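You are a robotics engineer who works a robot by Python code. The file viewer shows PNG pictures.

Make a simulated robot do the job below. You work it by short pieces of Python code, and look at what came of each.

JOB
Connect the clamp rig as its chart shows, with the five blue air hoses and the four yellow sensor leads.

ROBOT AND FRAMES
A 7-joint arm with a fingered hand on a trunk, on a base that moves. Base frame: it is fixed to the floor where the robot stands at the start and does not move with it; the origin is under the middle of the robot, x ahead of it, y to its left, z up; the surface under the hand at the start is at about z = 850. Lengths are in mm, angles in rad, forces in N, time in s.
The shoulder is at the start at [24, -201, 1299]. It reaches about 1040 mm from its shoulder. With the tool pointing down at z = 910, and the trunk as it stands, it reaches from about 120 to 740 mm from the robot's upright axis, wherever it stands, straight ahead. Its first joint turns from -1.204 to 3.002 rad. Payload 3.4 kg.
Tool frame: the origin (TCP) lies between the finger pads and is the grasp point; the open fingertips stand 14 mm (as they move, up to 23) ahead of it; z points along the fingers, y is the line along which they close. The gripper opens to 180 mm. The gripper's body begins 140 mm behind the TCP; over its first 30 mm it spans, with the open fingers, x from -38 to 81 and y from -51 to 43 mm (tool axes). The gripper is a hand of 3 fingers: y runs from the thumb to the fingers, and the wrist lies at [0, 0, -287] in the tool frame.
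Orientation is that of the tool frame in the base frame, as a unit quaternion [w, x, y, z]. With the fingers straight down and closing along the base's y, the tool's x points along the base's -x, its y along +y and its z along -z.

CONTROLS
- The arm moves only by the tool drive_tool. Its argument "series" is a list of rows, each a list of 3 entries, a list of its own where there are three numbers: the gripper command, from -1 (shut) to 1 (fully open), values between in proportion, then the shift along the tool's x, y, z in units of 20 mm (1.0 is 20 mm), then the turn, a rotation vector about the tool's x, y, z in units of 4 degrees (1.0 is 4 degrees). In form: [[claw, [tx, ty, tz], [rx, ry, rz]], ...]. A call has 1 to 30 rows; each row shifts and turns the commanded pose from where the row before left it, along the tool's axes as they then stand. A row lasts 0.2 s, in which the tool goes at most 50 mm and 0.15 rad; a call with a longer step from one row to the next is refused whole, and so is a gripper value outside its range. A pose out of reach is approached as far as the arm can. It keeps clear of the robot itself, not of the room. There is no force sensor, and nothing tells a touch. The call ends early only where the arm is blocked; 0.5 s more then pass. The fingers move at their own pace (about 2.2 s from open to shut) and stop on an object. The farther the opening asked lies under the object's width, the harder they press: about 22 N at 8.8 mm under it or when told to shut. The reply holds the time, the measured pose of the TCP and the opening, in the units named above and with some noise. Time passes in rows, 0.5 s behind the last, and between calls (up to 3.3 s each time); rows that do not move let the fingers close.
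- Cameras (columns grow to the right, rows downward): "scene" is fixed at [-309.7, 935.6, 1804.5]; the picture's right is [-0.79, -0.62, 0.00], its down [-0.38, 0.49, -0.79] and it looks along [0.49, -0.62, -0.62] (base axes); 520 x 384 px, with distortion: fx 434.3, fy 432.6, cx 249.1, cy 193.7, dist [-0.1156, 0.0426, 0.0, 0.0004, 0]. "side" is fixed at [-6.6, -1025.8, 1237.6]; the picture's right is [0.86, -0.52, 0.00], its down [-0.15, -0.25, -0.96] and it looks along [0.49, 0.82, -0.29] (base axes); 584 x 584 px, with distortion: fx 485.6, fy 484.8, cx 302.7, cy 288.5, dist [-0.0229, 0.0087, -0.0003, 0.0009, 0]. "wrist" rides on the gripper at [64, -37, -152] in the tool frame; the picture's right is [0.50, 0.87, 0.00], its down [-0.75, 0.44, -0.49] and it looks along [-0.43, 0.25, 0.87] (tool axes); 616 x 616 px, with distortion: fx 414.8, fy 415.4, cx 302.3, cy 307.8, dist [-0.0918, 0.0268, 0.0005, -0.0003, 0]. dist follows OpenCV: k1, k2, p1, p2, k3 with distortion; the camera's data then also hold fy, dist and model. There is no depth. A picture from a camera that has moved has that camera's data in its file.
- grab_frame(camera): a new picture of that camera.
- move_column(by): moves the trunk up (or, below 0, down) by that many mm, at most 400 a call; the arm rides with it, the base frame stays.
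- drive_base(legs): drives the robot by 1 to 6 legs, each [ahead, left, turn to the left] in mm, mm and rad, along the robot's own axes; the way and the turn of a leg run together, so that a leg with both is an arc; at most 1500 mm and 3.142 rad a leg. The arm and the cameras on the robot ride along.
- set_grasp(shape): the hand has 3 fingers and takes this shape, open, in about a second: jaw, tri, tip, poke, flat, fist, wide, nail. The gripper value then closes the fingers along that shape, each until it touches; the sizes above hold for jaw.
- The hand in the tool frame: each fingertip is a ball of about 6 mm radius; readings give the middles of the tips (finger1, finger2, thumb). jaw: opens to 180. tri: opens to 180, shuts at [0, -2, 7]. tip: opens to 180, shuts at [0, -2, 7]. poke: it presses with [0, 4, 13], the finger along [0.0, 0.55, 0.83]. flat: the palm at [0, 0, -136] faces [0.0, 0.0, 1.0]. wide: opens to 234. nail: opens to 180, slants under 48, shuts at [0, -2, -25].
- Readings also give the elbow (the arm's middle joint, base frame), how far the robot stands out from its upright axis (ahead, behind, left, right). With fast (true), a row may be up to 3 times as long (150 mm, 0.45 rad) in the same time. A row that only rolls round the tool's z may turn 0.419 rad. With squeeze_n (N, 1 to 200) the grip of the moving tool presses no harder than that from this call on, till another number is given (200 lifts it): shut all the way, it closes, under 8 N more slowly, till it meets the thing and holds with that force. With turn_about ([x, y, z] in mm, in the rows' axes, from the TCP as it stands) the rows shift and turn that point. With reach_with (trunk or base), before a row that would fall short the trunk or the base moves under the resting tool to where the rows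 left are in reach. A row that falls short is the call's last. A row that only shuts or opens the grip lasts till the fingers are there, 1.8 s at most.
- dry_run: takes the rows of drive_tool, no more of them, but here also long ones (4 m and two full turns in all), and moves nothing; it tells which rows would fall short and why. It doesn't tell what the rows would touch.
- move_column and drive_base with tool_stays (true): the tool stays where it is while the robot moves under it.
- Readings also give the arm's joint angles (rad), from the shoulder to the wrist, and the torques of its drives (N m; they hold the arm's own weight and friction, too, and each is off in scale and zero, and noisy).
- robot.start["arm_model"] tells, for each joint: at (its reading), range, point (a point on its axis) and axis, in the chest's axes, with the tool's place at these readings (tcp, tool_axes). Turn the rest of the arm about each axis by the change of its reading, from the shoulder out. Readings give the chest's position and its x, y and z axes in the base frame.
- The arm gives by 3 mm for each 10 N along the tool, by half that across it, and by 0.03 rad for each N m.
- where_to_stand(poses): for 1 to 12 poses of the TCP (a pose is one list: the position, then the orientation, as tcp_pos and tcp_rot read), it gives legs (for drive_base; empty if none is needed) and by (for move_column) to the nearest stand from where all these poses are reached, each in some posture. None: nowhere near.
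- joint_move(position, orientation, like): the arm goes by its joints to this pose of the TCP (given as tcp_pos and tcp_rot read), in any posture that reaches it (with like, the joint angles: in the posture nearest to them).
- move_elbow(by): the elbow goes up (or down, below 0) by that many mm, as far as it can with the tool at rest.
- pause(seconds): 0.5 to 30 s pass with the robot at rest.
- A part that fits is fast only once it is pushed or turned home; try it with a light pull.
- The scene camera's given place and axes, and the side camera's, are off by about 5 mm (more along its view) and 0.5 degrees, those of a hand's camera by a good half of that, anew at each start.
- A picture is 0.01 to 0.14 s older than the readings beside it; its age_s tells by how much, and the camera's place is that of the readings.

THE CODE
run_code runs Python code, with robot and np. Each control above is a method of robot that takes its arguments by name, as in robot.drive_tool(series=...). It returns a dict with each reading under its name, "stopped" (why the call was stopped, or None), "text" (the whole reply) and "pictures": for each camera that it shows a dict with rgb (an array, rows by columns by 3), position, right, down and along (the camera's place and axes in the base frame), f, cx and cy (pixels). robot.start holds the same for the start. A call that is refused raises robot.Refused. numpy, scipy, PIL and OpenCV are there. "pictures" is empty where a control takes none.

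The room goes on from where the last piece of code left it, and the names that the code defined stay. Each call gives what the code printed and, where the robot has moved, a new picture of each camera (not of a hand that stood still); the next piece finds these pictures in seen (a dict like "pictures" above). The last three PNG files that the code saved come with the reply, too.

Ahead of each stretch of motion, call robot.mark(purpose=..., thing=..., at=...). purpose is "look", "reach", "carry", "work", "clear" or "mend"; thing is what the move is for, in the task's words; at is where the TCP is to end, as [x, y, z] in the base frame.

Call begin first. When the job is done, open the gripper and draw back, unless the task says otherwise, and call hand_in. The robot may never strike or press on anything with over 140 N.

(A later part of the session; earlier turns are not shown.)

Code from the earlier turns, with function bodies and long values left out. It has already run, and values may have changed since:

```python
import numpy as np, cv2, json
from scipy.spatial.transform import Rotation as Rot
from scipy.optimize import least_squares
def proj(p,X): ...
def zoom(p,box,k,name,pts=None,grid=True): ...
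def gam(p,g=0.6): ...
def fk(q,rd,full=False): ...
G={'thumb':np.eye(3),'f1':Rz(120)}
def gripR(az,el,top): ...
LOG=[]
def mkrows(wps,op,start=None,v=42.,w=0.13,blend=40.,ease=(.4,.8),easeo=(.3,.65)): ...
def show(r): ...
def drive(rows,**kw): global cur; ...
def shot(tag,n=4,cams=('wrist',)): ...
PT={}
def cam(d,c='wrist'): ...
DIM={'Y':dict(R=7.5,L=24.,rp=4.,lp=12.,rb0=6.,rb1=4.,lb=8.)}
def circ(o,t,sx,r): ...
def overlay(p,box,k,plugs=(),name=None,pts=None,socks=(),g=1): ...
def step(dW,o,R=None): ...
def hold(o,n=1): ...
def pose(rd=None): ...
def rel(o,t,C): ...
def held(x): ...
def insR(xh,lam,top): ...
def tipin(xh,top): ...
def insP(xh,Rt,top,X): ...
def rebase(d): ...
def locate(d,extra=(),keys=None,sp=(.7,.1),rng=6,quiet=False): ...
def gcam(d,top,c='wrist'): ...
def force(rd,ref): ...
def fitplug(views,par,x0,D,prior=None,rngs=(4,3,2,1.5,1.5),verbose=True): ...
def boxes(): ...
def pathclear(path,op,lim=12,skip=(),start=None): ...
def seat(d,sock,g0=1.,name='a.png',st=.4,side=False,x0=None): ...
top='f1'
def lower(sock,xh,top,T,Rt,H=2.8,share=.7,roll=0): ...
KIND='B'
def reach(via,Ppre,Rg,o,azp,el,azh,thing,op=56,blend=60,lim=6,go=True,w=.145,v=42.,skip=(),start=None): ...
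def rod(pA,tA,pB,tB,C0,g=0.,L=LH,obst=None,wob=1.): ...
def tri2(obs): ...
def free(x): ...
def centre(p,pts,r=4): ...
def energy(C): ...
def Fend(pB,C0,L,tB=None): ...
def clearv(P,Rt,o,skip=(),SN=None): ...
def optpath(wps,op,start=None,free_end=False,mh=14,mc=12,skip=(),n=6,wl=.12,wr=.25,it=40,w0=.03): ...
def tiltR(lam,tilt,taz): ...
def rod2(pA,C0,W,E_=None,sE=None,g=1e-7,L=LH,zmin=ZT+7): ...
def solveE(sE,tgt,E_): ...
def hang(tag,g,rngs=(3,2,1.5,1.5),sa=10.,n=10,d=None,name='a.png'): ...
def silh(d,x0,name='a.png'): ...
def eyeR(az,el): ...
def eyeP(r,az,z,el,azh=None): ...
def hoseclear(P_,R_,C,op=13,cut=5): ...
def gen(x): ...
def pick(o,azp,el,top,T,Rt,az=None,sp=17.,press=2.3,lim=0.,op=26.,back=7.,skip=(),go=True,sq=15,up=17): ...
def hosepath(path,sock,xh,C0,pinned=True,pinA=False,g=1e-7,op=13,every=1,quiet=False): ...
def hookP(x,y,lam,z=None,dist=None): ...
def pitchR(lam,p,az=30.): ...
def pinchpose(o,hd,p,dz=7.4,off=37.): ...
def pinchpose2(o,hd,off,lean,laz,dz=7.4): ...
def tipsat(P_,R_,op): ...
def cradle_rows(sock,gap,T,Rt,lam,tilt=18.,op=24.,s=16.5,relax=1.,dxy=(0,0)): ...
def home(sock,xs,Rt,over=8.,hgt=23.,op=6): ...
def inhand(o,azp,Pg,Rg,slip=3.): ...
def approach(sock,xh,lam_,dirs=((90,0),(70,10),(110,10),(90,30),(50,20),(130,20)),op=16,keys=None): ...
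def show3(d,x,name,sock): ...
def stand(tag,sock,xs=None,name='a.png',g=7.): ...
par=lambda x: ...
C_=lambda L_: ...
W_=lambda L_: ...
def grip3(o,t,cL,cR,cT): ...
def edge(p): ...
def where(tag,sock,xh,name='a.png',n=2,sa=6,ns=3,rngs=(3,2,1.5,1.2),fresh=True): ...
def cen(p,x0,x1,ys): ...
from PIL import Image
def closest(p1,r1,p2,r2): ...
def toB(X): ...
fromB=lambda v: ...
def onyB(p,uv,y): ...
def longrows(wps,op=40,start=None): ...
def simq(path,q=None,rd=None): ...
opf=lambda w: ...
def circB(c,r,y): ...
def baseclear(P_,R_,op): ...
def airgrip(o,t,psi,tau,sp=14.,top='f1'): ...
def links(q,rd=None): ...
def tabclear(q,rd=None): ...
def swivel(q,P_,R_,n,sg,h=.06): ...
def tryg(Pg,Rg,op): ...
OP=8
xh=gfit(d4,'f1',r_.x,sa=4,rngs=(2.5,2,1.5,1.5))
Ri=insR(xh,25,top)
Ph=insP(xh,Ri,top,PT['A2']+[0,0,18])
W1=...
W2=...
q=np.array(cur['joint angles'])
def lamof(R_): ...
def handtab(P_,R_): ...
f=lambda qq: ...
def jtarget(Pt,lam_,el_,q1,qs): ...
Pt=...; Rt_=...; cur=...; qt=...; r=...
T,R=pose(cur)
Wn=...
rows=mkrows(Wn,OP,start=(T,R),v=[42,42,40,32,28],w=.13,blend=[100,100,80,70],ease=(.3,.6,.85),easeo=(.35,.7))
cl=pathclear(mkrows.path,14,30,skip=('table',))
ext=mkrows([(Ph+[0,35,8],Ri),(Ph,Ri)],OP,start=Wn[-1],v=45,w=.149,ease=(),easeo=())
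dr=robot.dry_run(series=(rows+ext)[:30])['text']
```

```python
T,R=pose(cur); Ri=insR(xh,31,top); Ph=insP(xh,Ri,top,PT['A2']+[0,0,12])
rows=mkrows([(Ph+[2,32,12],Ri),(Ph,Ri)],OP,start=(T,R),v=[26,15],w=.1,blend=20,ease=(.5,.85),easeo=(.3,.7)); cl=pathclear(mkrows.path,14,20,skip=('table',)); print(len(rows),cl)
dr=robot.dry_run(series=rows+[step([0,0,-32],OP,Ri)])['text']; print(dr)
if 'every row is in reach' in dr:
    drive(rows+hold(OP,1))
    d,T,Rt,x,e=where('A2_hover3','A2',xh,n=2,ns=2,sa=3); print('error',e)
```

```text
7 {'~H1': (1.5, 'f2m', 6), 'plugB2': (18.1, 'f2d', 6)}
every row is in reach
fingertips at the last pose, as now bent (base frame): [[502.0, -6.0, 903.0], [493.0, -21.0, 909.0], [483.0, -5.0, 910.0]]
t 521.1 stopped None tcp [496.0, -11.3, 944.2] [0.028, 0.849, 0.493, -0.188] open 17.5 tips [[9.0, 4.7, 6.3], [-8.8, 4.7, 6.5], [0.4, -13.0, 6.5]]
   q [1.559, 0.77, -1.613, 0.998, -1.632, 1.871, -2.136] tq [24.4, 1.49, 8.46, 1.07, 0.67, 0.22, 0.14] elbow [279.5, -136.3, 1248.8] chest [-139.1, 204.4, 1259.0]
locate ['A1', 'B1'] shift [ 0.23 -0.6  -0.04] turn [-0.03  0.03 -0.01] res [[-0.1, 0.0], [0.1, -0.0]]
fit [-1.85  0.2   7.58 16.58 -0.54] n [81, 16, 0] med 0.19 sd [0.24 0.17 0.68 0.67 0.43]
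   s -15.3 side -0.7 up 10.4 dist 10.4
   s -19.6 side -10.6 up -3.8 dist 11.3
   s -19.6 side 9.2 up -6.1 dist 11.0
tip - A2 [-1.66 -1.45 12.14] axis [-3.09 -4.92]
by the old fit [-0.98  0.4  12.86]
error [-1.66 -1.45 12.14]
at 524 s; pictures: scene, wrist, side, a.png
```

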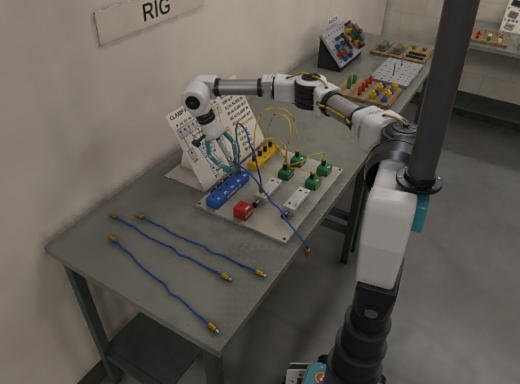

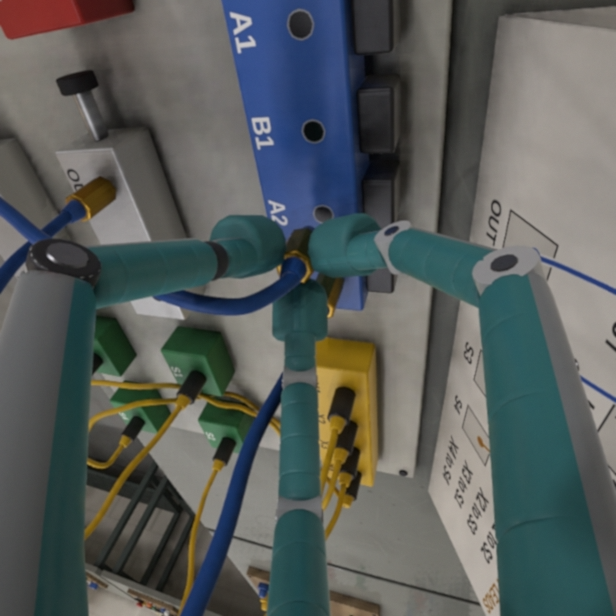

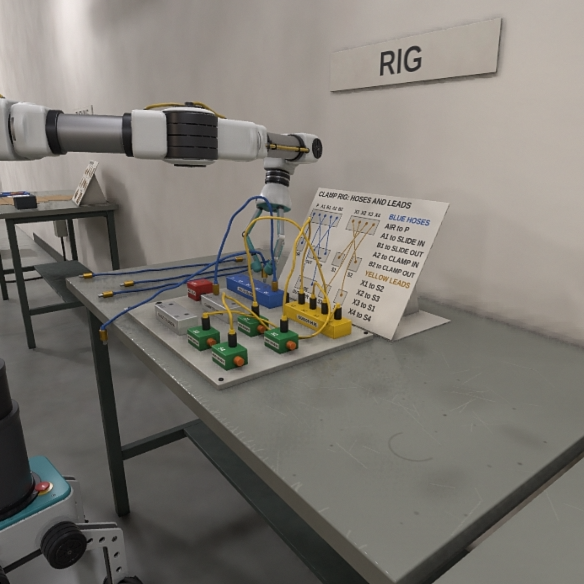

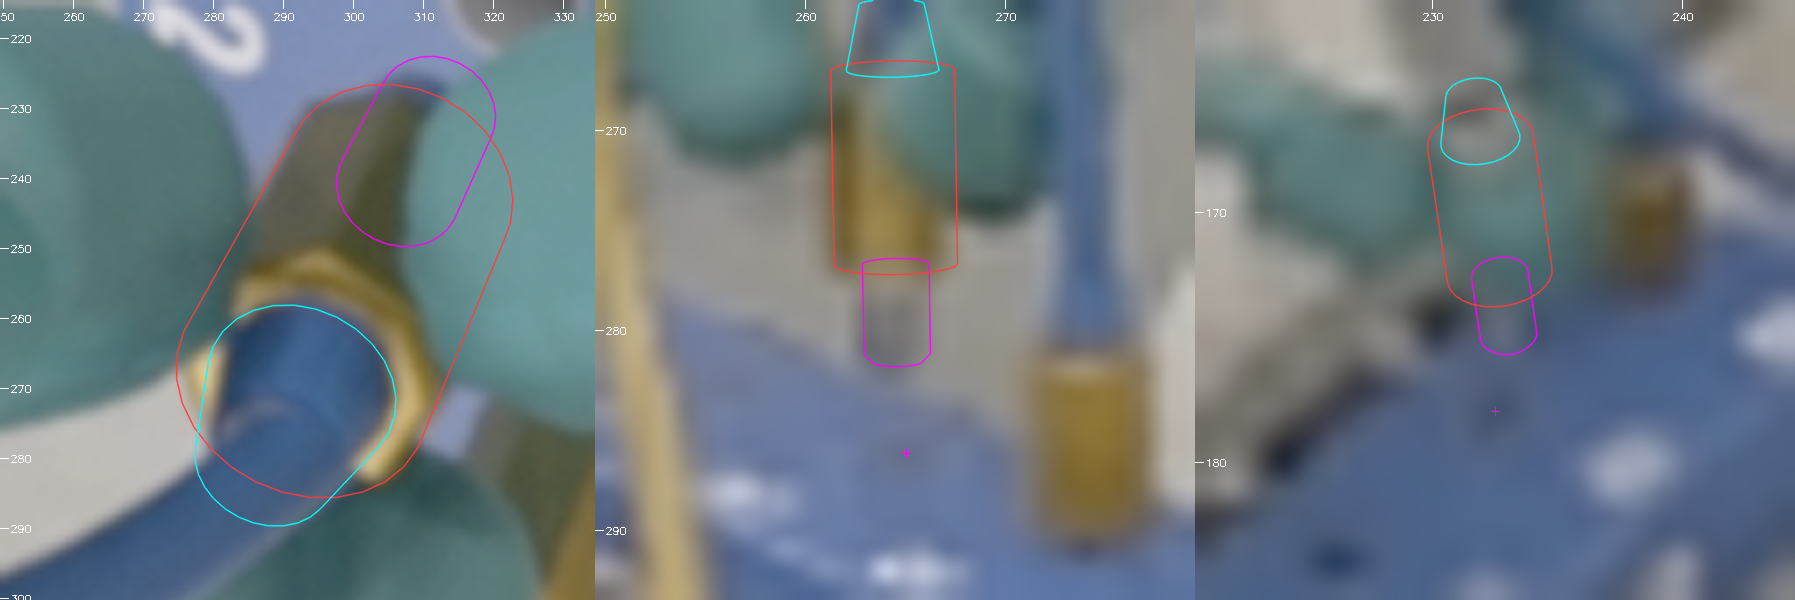

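```python
V=[gcam(d,top),gcam(d,top,'side')]
outs=[]
for x0 in([-1.5,-.5,8.5,12,0],[-1.5,0,9,14,2]):
    x0=np.array(x0,float); xx=fitplug(V,held,x0,DIM[KIND],prior=lambda y:np.r_[(y[0]-x0[0])/2.,(y[2]-x0[2])/2.,(y[3:]-x0[3:])/10],rngs=(2.5,2,1.5,1.2)); outs.append(xx)
    print('  tip-A2',T+Rt@tipin(xx,top)-PT['A2'],'axis',np.degrees((Rt@G[top]@held(xx)[1])[:2]))
a=overlay(V[0],(265,212,330,297),11,[(*held(outs[0]),DIM[KIND])],g=.7); b=zoom(gam(V[0],.7),(265,212,330,297),11,None)
c=overlay(V[1],(255,262,275,290),33,[(*held(outs[0]),DIM[KIND])],g=.8)[:a.shape[0]]
c=np.pad(c,((0,a.shape[0]-c.shape[0]),(0,0),(0,0)))
Image.fromarray(np.hstack([a,b,c[:,:560]])).save('a.png'); print(DIM['B'])
```

```text
fit [-1.22  0.39  9.3  14.91 -0.65] n [89, 17] med 0.26 sd [0.33 0.22 0.98 0.64 0.44]
  tip-A2 [-2.75 -2.85 10.74] axis [-4.58 -5.68]
fit [-1.07  0.51  9.83 15.   -0.69] n [89, 19] med 0.25 sd [0.34 0.23 1.   0.66 0.45]
  tip-A2 [-2.89 -3.12 10.29] axis [-4.53 -5.59]
{'R': 7.42, 'L': 23.6, 'rp': 4.0, 'lp': 12.0, 'rb0': 5.55, 'rb1': 3.9, 'lb': 8.0, 'kind': 'B'}
at 524 s; pictures: a.png
```

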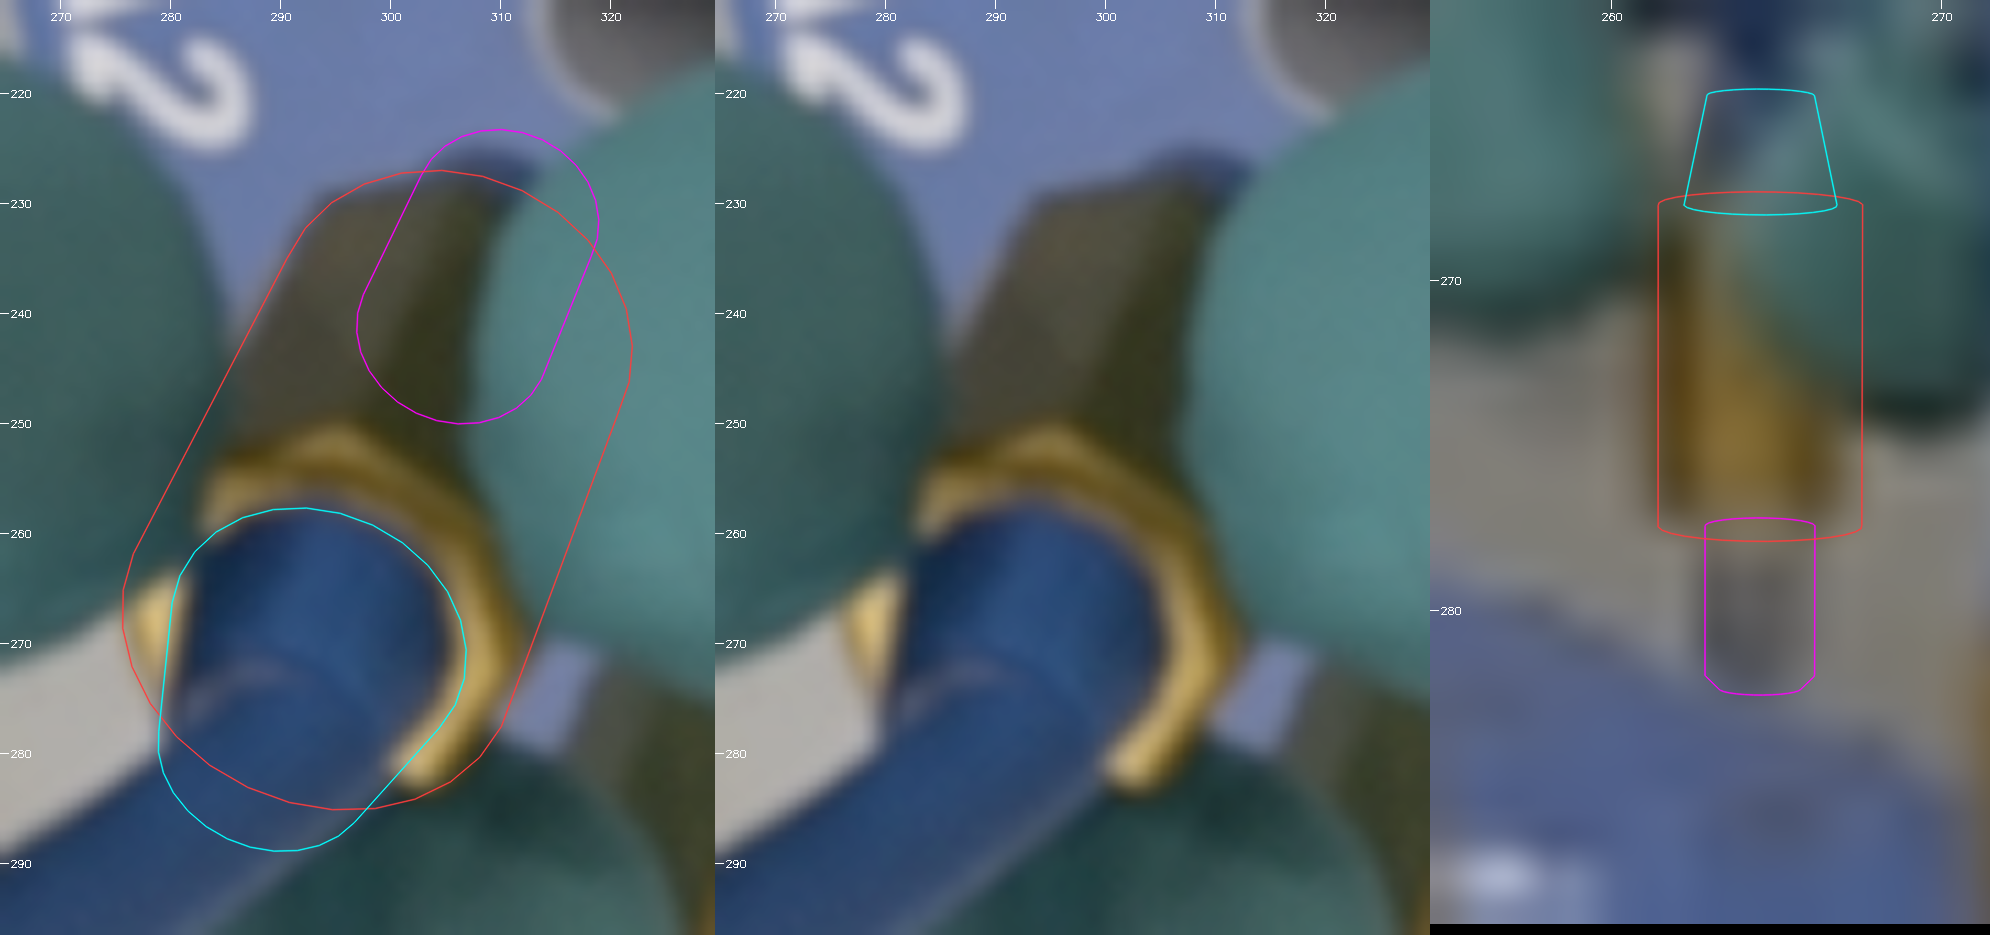

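```python
xh=np.array([-1.5,.35,8.5,14.3,-.5]); print(T+Rt@tipin(xh,top)-PT['A2'])
robot.mark(purpose="work",thing="blue air hose plug into A2",at=(Ph-[0,0,24]).tolist())
lower('A2',xh,top,T,Rt,H=2.2,share=.8,roll=4)
d,T,Rt,x,e=where('A2_low3','A2',xh,n=2,ns=2,sa=4,rngs=(2.5,2,1.5,1.2)); print('error',e)
```

```text
[-2.84 -2.63 11.49]
at depth {'~H1': (1.7, 'f2m'), 'plugB2': (4.5, 'f2d'), 'man': (6.4, 'f1d')}
t 525.1 stopped None tcp [496.5, -12.4, 936.3] [0.012, 0.838, 0.529, -0.137] open 17.5 tips [[8.0, 5.8, 4.8], [-7.7, 5.3, 5.9], [0.4, -13.0, 6.5]]
   q [1.539, 0.855, -1.58, 1.117, -1.621, 1.778, -2.169] tq [22.68, 1.58, 9.23, 1.88, 0.82, 0.03, 0.08] elbow [265.7, -168.4, 1242.2] chest [-139.2, 204.1, 1259.0]
locate ['CIN', 'A1', 'B1'] shift [-0.03  0.01 -0.73] turn [ 0.04 -0.04  0.07] res [[-0.1, -0.1], [-0.1, 0.1], [0.2, -0.1]]
fit [-1.47  0.37  9.15 13.97  0.6 ] n [87, 18, 0] med 0.25 sd [0.24 0.17 0.68 0.71 0.43]
   s -18.7 side -0.7 up 11.2 dist 11.2
   s -20.9 side -10.3 up -1.1 dist 10.3
   s -21.1 side 9.0 up -6.6 dist 11.1
tip - A2 [-0.5   0.18  1.44] axis [-0.74 -2.14]
by the old fit [-0.54  0.87  2.04]
error [-0.5   0.18  1.44]
at 525 s; pictures: scene, wrist, side, a.png
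```

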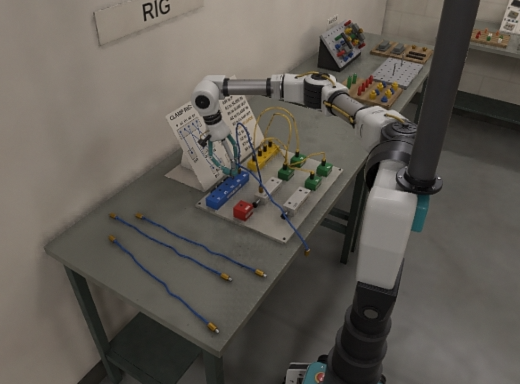

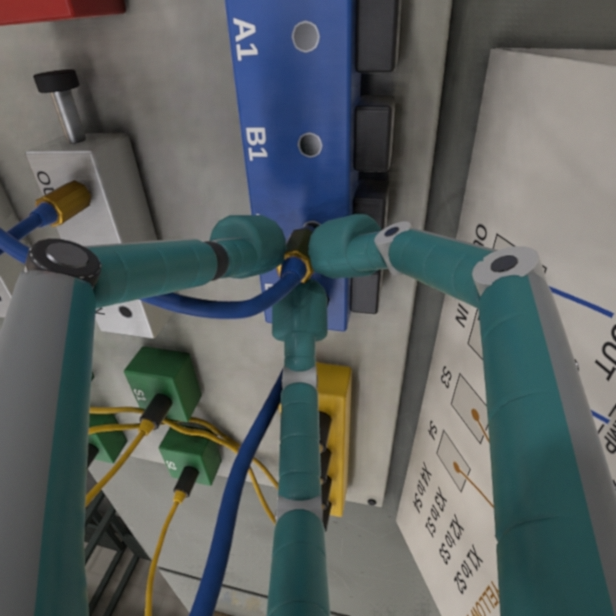

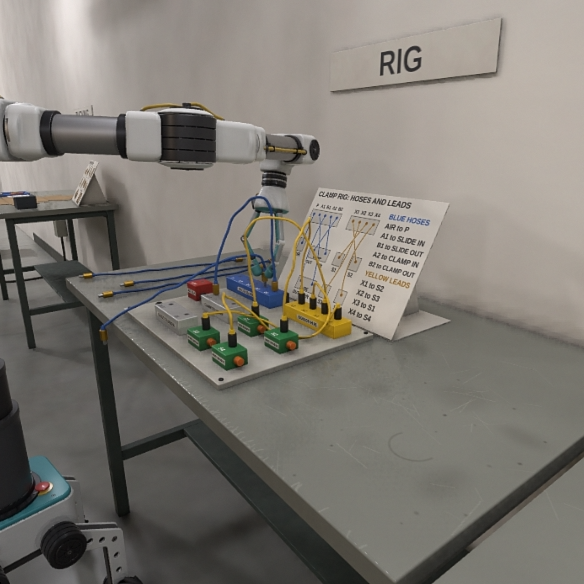

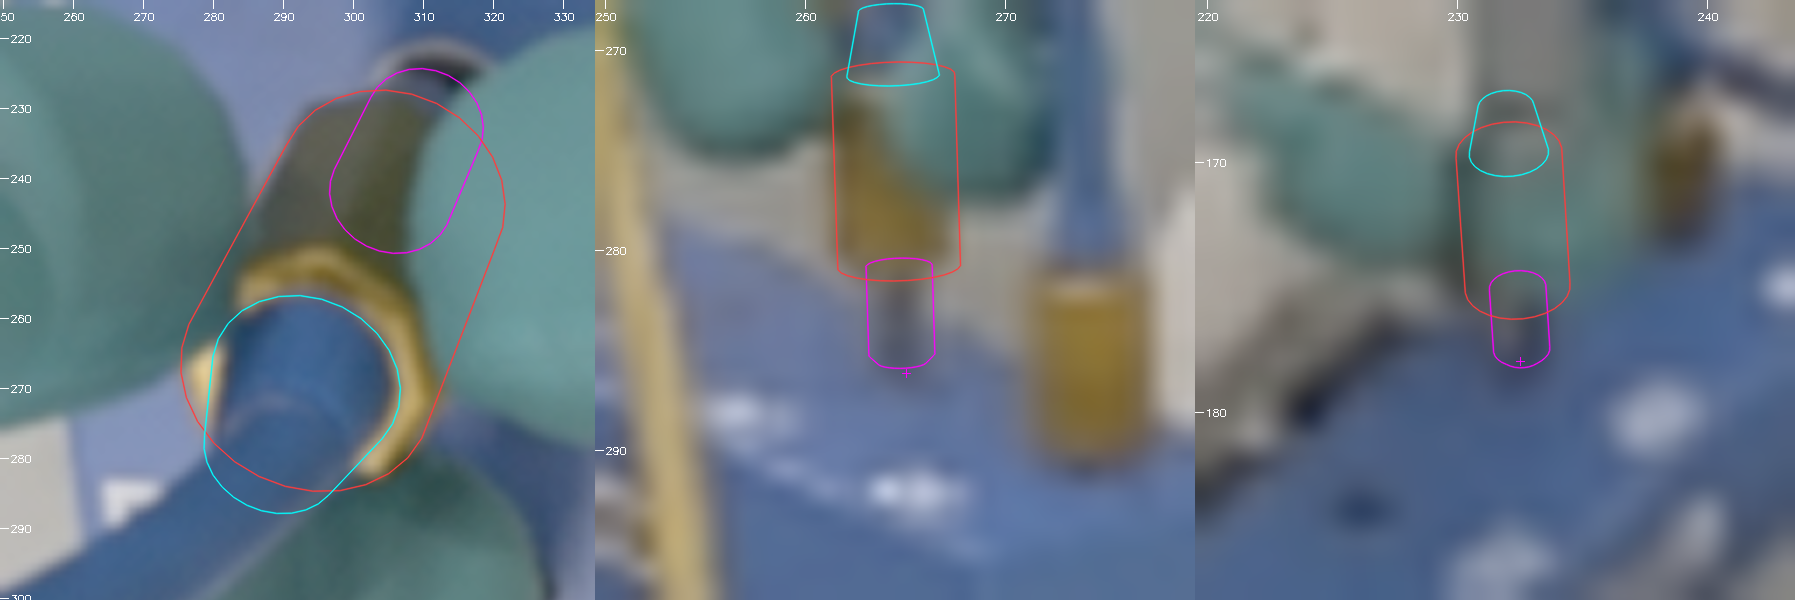

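```python
xh=x; ref=dict(cur)
drive([step([.6,-.1,-.5],OP,Rt),step([0,0,-1.8],OP,Rt),step([0,0,-2.],OP,Rt),step([0,0,-1.7],OP,Rt)],squeeze_n=20); print('F',force(cur,ref))
d,T,Rt,x,e=where('A2_in3','A2',xh,n=2,ns=2,sa=4,rngs=(2.5,2,1.5,1.2)); print('error',e)
```

```text
t 526.4 stopped None tcp [496.5, -11.3, 930.7] [0.012, 0.838, 0.529, -0.137] open 17.0 tips [[8.0, 5.8, 4.8], [-7.7, 5.3, 5.9], [-0.3, -11.3, 6.5]]
   q [1.532, 0.85, -1.581, 1.107, -1.623, 1.768, -2.175] tq [21.13, 1.97, 7.88, 1.69, 0.44, 0.12, 0.13] elbow [265.2, -161.5, 1239.6] chest [-139.5, 204.2, 1259.0]
F [0.54 1.17 2.68]
locate ['CIN', 'A1', 'B1'] shift [0.72 0.21 0.05] turn [ 0.01 -0.03  0.06] res [[-0.2, -0.0], [-0.1, 0.1], [0.3, -0.0]]
fit [-1.47 -0.17  9.24 18.29 -2.28] n [87, 17, 3] med 0.22 sd [0.24 0.17 0.7  0.6  0.44]
   s -18.3 side -1.2 up 10.8 dist 10.8
   s -21.9 side -10.0 up -1.7 dist 10.2
   s -21.2 side 7.7 up -5.9 dist 9.7
tip - A2 [ 2.21  3.05 -4.27] axis [1.21 2.65]
by the old fit [ 0.83  0.34 -4.06]
error [ 2.21  3.05 -4.27]
at 527 s; pictures: scene, wrist, side, a.png
```

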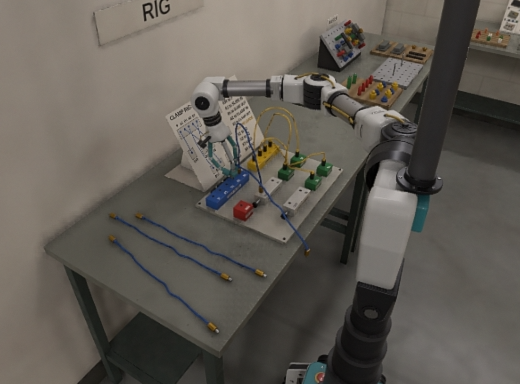

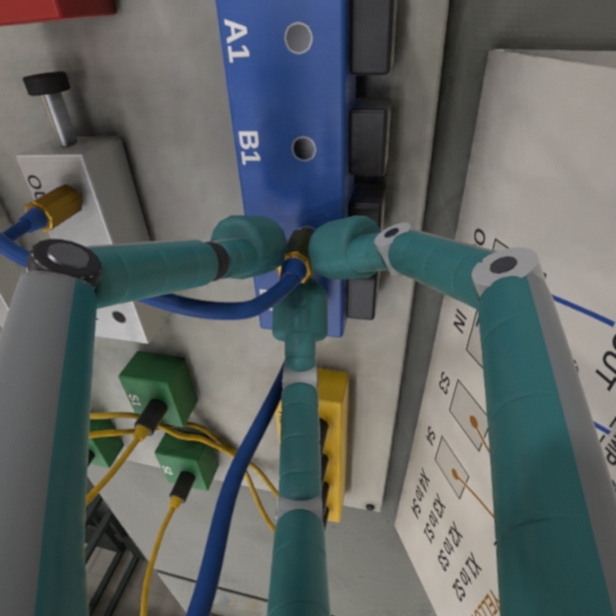

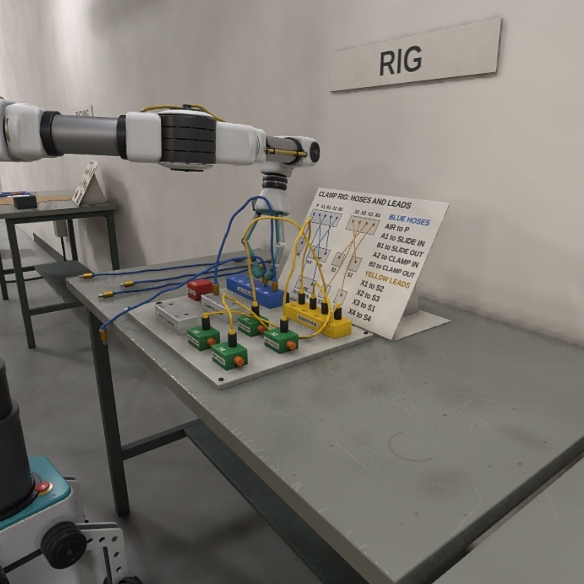

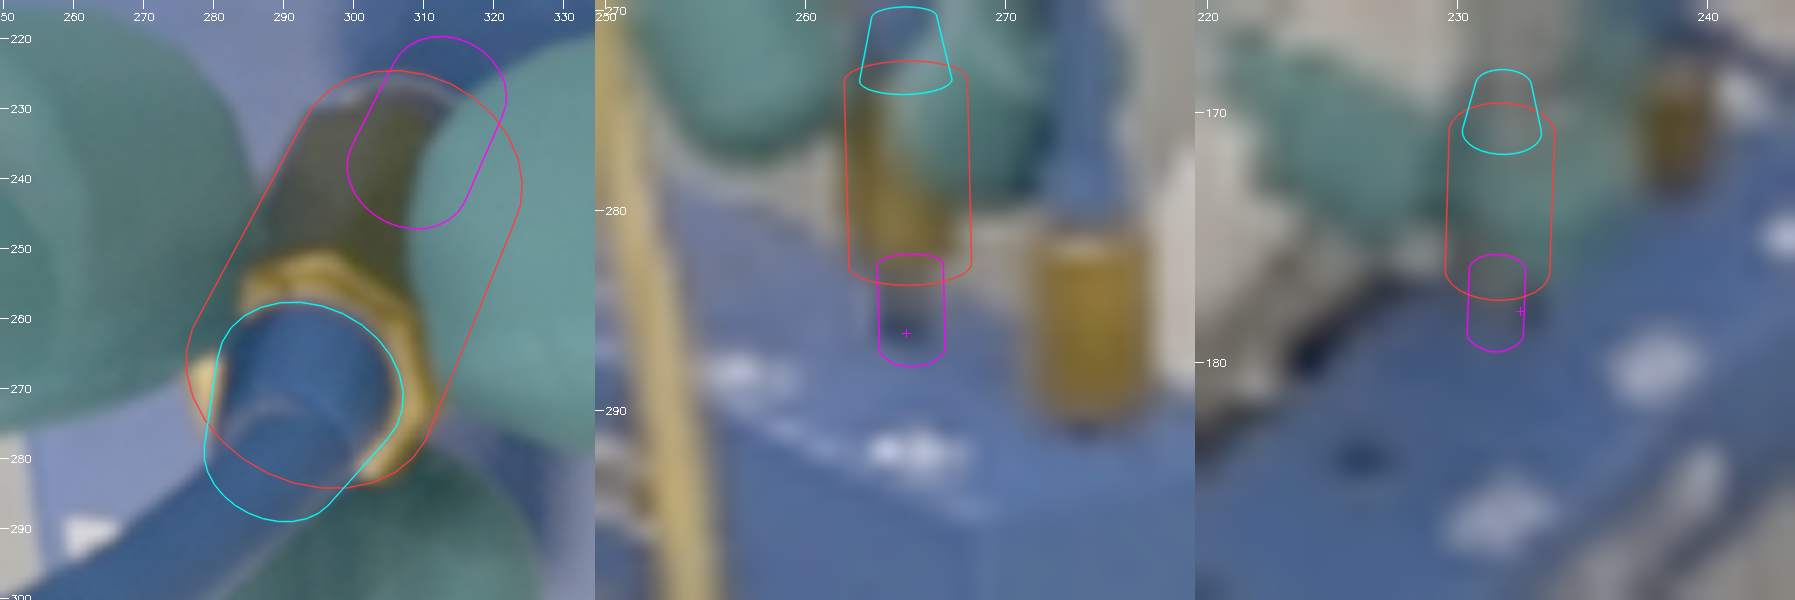

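```python
d,T,Rt,xs,F=home('A2',[7.9,0,0],Rt,over=7.5,op=8)
```

```text
t 527.9 stopped None tcp [496.6, -10.3, 924.8] [0.011, 0.838, 0.529, -0.135] open 18.2 tips [[5.9, 5.8, 4.7], [-8.6, 3.7, 5.0], [0.6, -12.7, 5.8]]
   q [1.518, 0.843, -1.58, 1.091, -1.627, 1.754, -2.182] tq [11.73, 0.21, 2.93, 1.25, -0.1, -1.86, 0.11] elbow [266.2, -161.4, 1237.3] chest [-143.1, 205.0, 1260.8]
locate ['CIN', 'A1', 'B1'] shift [ 0.44 -0.28  0.27] turn [-0.02 -0.09  0.09] res [[-0.2, -0.1], [-0.1, 0.1], [0.3, -0.1]]
fit [ 0.67 -0.66 -1.3   0.29 -0.19] n [87, 19] med 0.39 sd [0.56 0.48 0.67 0.18 0.22]
F [-1.13 -2.11 18.53] gap 0.67 tips [21.07 24.51 23.53]
at 528 s; pictures: scene, wrist, side, a.png
```

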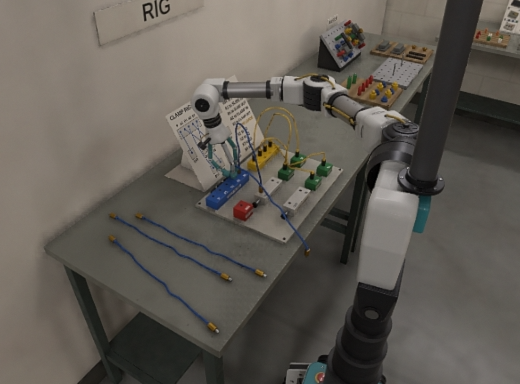

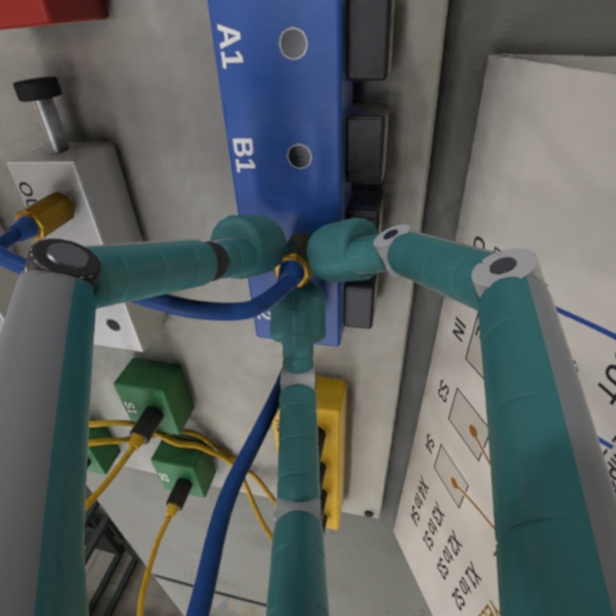

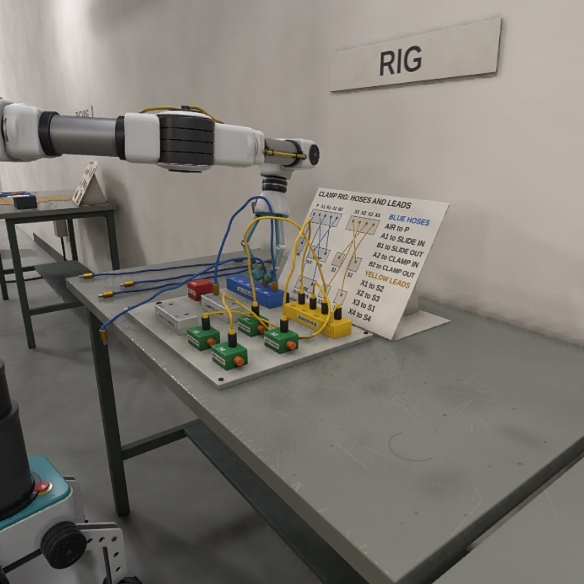

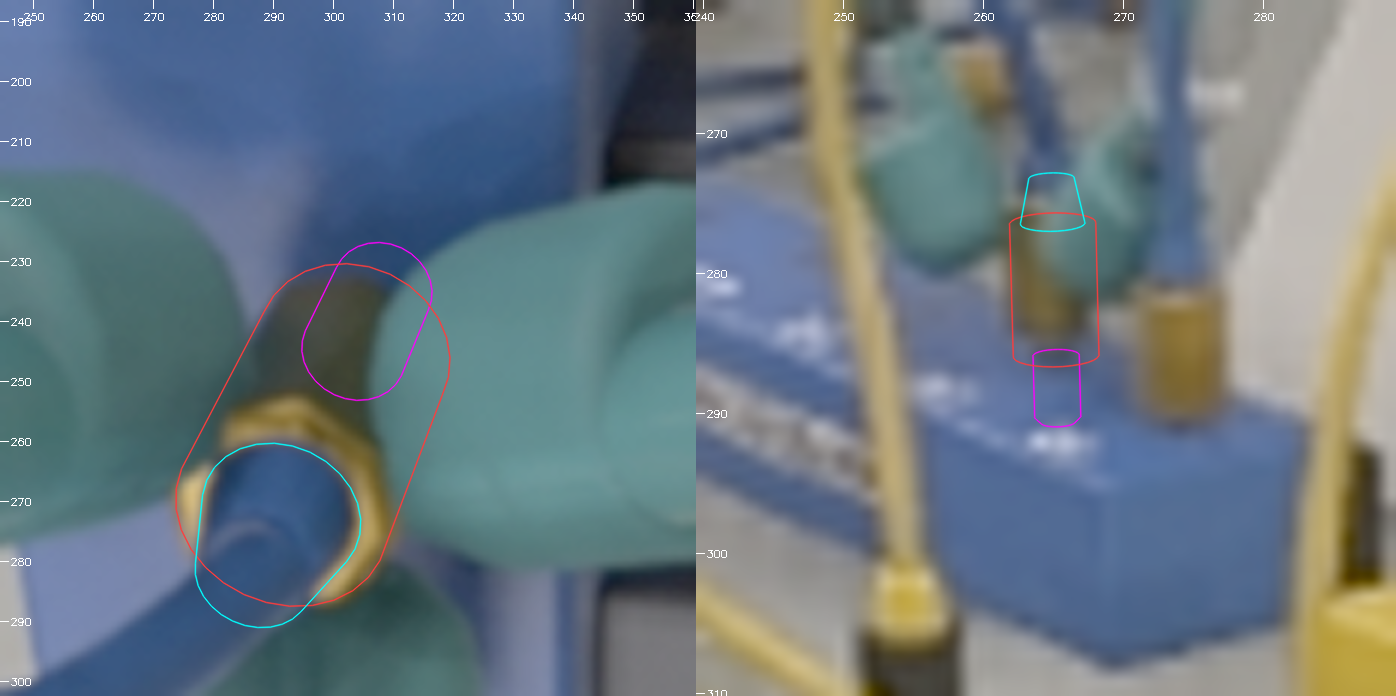

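```python
drive([step([0,-.3,-1.6],OP,Rt),step([0,-.3,-1.8],OP,Rt),step([0,0,-1.6],OP,Rt)],squeeze_n=24); print('F',force(cur,ref))
d=rebase(shot('A2_home2',4,('wrist','side'))); T,Rt,pc=locate(d,keys=['CIN','A1','B1']); xs=seat(d,'A2',.5,st=1,side=True); print(T,(T+np.array(cur['fingertips'])@Rt.T-PT['A2'])[:,2])
```

```text
t 528.8 stopped None tcp [499.5, -9.5, 922.3] [0.011, 0.838, 0.529, -0.134] open 19.3 tips [[5.8, 6.0, 4.3], [-9.9, 3.9, 4.9], [0.0, -13.3, 5.5]]
   q [1.515, 0.84, -1.58, 1.082, -1.627, 1.749, -2.189] tq [8.56, 0.35, 1.31, 1.14, -0.55, -2.19, 0.14] elbow [265.6, -163.2, 1234.8] chest [-143.3, 204.4, 1259.3]
F [-0.61 -0.39 26.76]
locate ['CIN', 'A1', 'B1'] shift [-0.58 -0.78 -0.18] turn [-0.01 -0.07  0.05] res [[-0.1, -0.1], [-0.1, 0.1], [0.1, -0.0]]
fit [ 0.42 -1.47 -1.55  0.35 -0.19] n [85, 15] med 0.30 sd [0.56 0.5  0.64 0.19 0.22]
[498.61 -10.12 922.38] [19.3  22.71 21.89]
at 529 s; pictures: scene, wrist, side, a.png
```

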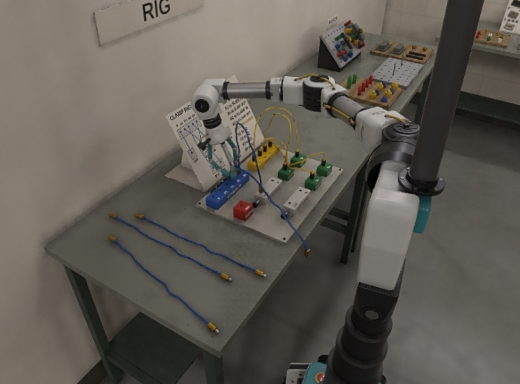

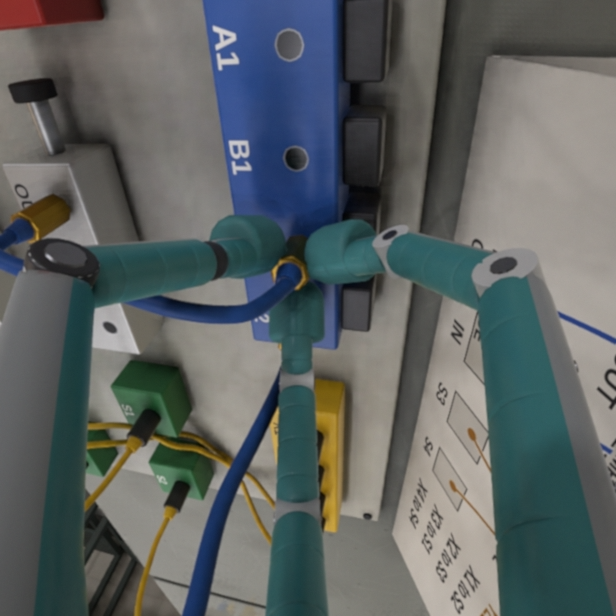

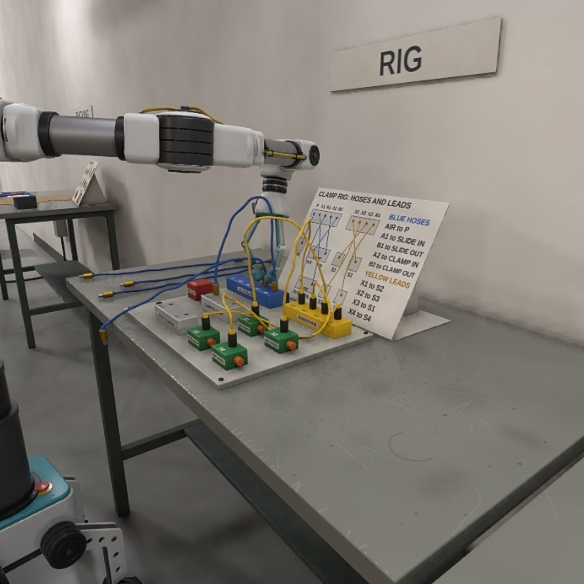

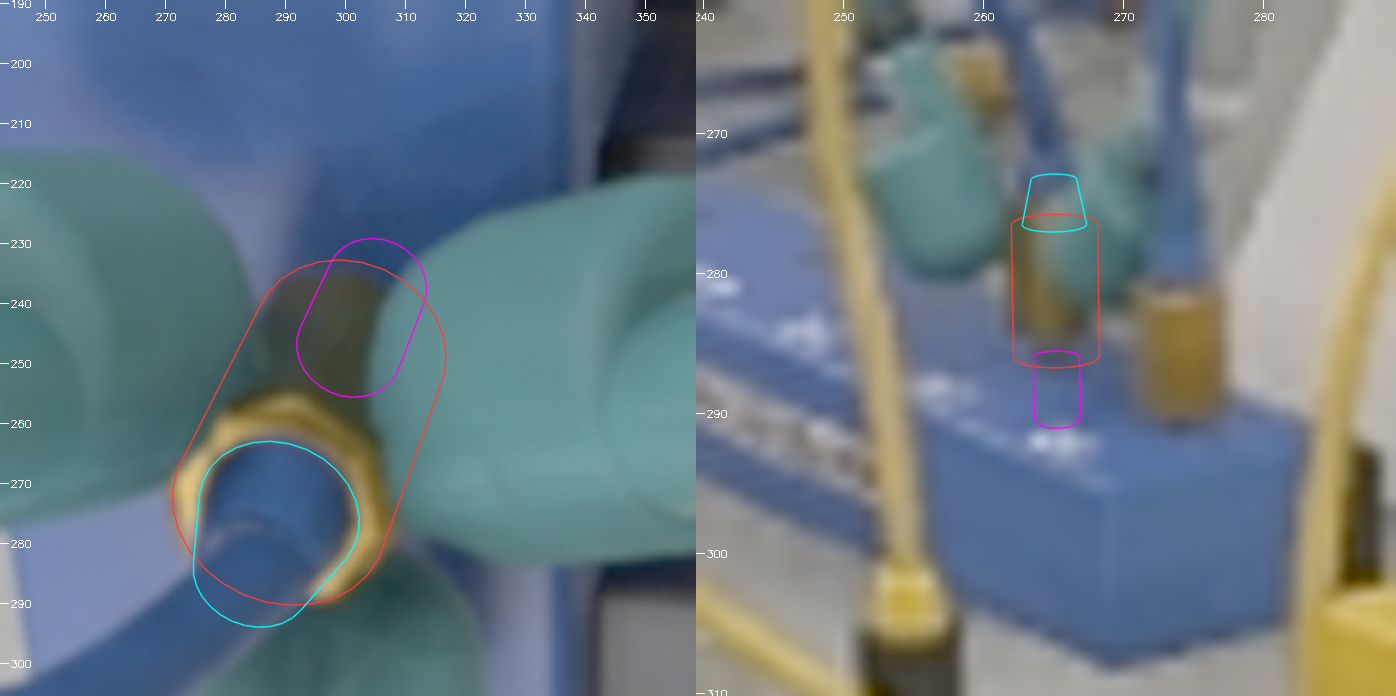

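```python
for l in LOG[-6:]: print(l['time_s'],l['tcp_pos'],l['opening'],np.array(l['fingertips'])@G[top],l['joint torques'])
```

```text
518.4 [469.9, 73.4, 980.8] 19.6 [[ -1.34 -10.31   5.6 ]
 [  7.38   5.78   5.3 ]
 [-12.     7.62   5.8 ]] [23.74, 1.5, 9.44, 1.85, 0.87, 0.16, 0.12]
521.1 [496.0, -11.3, 944.2] 17.5 [[ -0.43 -10.14   6.3 ]
 [  8.47   5.27   6.5 ]
 [-11.46   6.15   6.5 ]] [24.4, 1.49, 8.46, 1.07, 0.67, 0.22, 0.14]
525.1 [496.5, -12.4, 936.3] 17.5 [[  1.02  -9.83   4.8 ]
 [  8.44   4.02   5.9 ]
 [-11.46   6.15   6.5 ]] [22.68, 1.58, 9.23, 1.88, 0.82, 0.03, 0.08]
526.4 [496.5, -11.3, 930.7] 17.0 [[ 1.02 -9.83  4.8 ]
 [ 8.44  4.02  5.9 ]
 [-9.64  5.91  6.5 ]] [21.13, 1.97, 7.88, 1.69, 0.44, 0.12, 0.13]
527.9 [496.6, -10.3, 924.8] 18.2 [[  2.07  -8.01   4.7 ]
 [  7.5    5.6    5.  ]
 [-11.3    5.83   5.8 ]] [11.73, 0.21, 2.93, 1.25, -0.1, -1.86, 0.11]
528.8 [499.5, -9.5, 922.3] 19.3 [[  2.3   -8.02   4.3 ]
 [  8.33   6.62   4.9 ]
 [-11.52   6.65   5.5 ]] [8.56, 0.35, 1.31, 1.14, -0.55, -2.19, 0.14]
at 529 s; pictures: none, as the robot has not moved
```

```python
dA=d; pcA=dA['pc']; psA=cam(dA,'side')
def parS(sock):
    def f(x):
        t_=np.array([np.radians(x[1]),np.radians(x[2]),-1]); t_/=np.linalg.norm(t_); return PT[sock]+[x[3],x[4],0]-t_*x[0],t_
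    return f
xb=fitplug([psA],parS('B2'),[0,0,0,0,0],DIM['B'],prior=lambda y:np.r_[y[1:3]/1,y[3:5]/1.],rngs=(2,1.5,1.5))
xa=fitplug([pcA,psA],parS('A2'),[5,0,0,0,0],DIM['B'],prior=lambda y:np.r_[y[1:3]/5,y[3:5]/.7],rngs=(2,1.5,1.5,1.2))
a=overlay(pcA,(262,222,322,297),12,[(*parS('A2')(xa),DIM['B'])],g=.6); b=overlay(psA,(255,268,282,293),36,[(*parS('A2')(xa),DIM['B']),(*parS('B2')([0,0,0,0,0]),DIM['B'])],g=.8)
Image.fromarray(np.hstack([a,b])).save('a.png'); rel(*parS('A2')(xa),T+np.array(cur['fingertips'])@Rt.T)
```

```text
fit [ 0.11 -0.03  0.05  0.34 -0.17] n [27] med 0.11 sd [1.04 0.96 0.99 0.67 0.92]
fit [ 2.42 -0.9   1.72  0.19  0.29] n [48, 15] med 0.10 sd [0.81 0.96 1.03 0.38 0.45]
   s -16.9 side 1.5 up 12.9 dist 13.0
   s -20.6 side -8.0 up 0.8 dist 8.0
   s -19.1 side 11.0 up -4.7 dist 12.0
at 529 s; pictures: a.png
```

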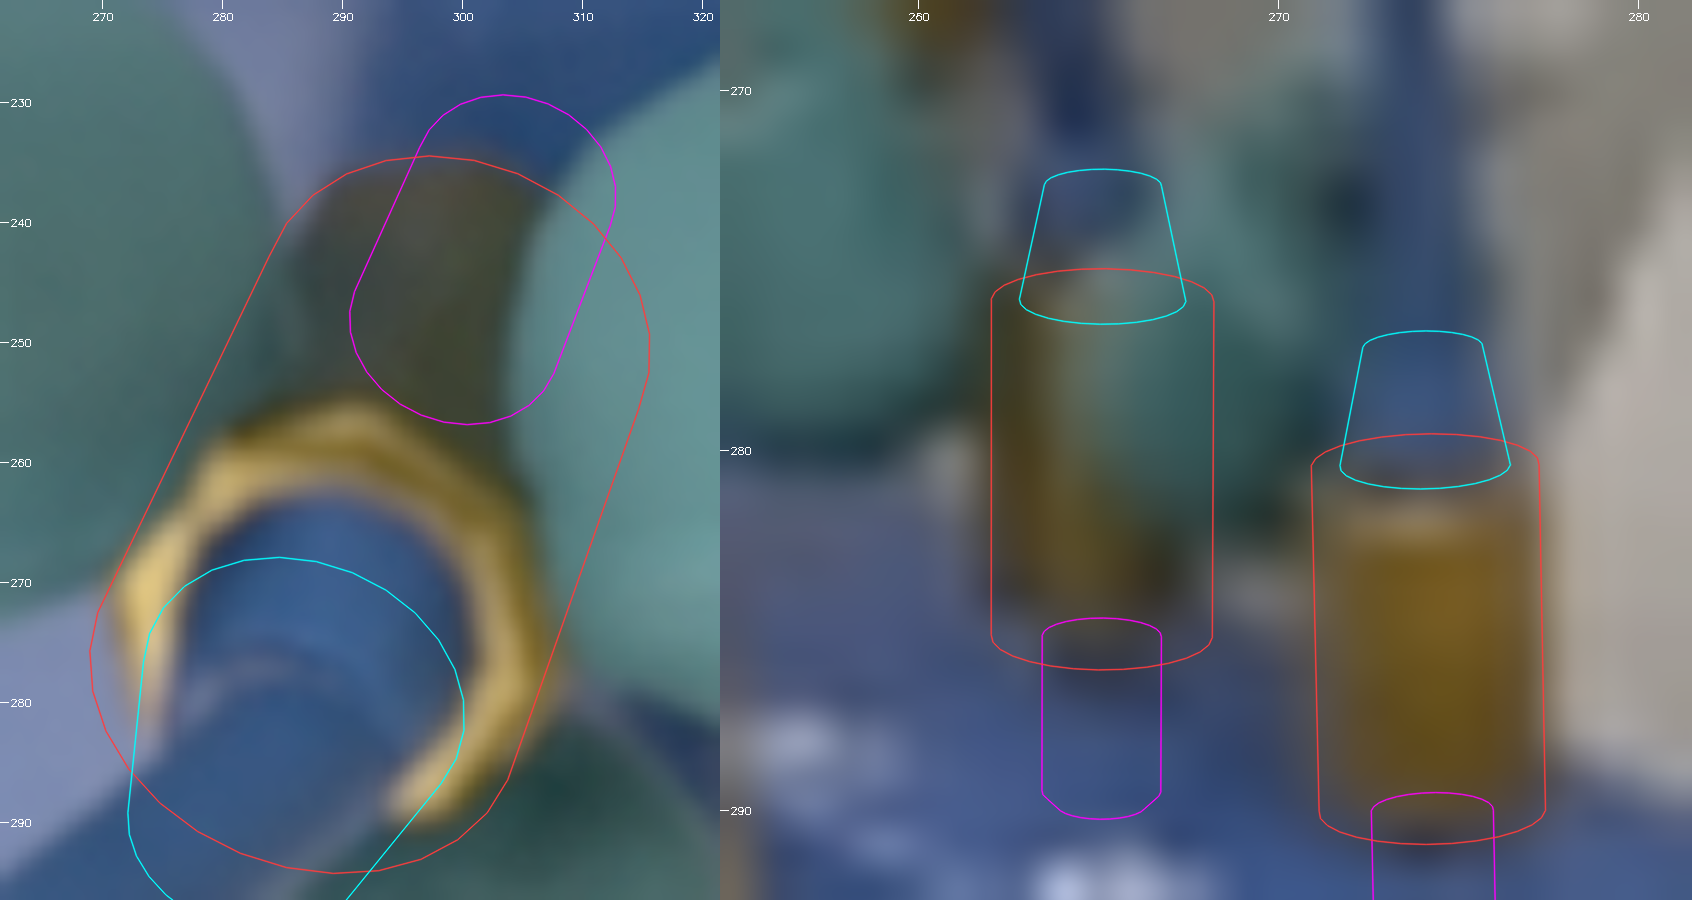

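```python
def fS(x):
    o_,t_=parS('A2')(x); return np.r_[(proj(pcA,[o_-23.6*t_,o_-31.6*t_])-[(289.3,273.6),(285.3,285.3)]).ravel()*np.array([1,1,.5,.5]),(proj(pcA,circ(o_,t_,0,7.0))[:,1].min()-235.3),(proj(psA,circ(o_,t_,0,7.))[:,1].max()-285.0)*3,(proj(psA,o_-10*t_)[0,0]-264.5)*2,x[3:5]/.7]
r_=least_squares(fS,[5,0,0,0,0]); xa=r_.x; print(xa,r_.fun.round(1))
a=overlay(pcA,(262,222,322,297),12,[(*parS('A2')(xa),DIM['B'])],g=.6); b=overlay(psA,(255,268,282,293),36,[(*parS('A2')(xa),DIM['B']),(*parS('B2')([0,0,0,0,0]),DIM['B'])],g=.8)
Image.fromarray(np.hstack([a,b])).save('a.png'); rel(*parS('A2')(xa),T+np.array(cur['fingertips'])@Rt.T); print(T+np.array(cur['fingertips'])@Rt.T-PT['A2'])
```

```text
[ 3.95 -4.04 -6.44 -0.15  0.15] [-0.2  0.5  0.1 -0.8 -0.1  0.   0.9 -0.2  0.2]
   s -16.6 side -1.0 up 11.3 dist 11.4
   s -18.0 side -10.6 up -1.2 dist 10.6
   s -18.2 side 8.6 up -6.4 dist 10.7
[[12.23  5.33 19.3 ]
 [ 3.87 -7.69 22.71]
 [-7.53  8.55 21.89]]
at 529 s; pictures: a.png
```

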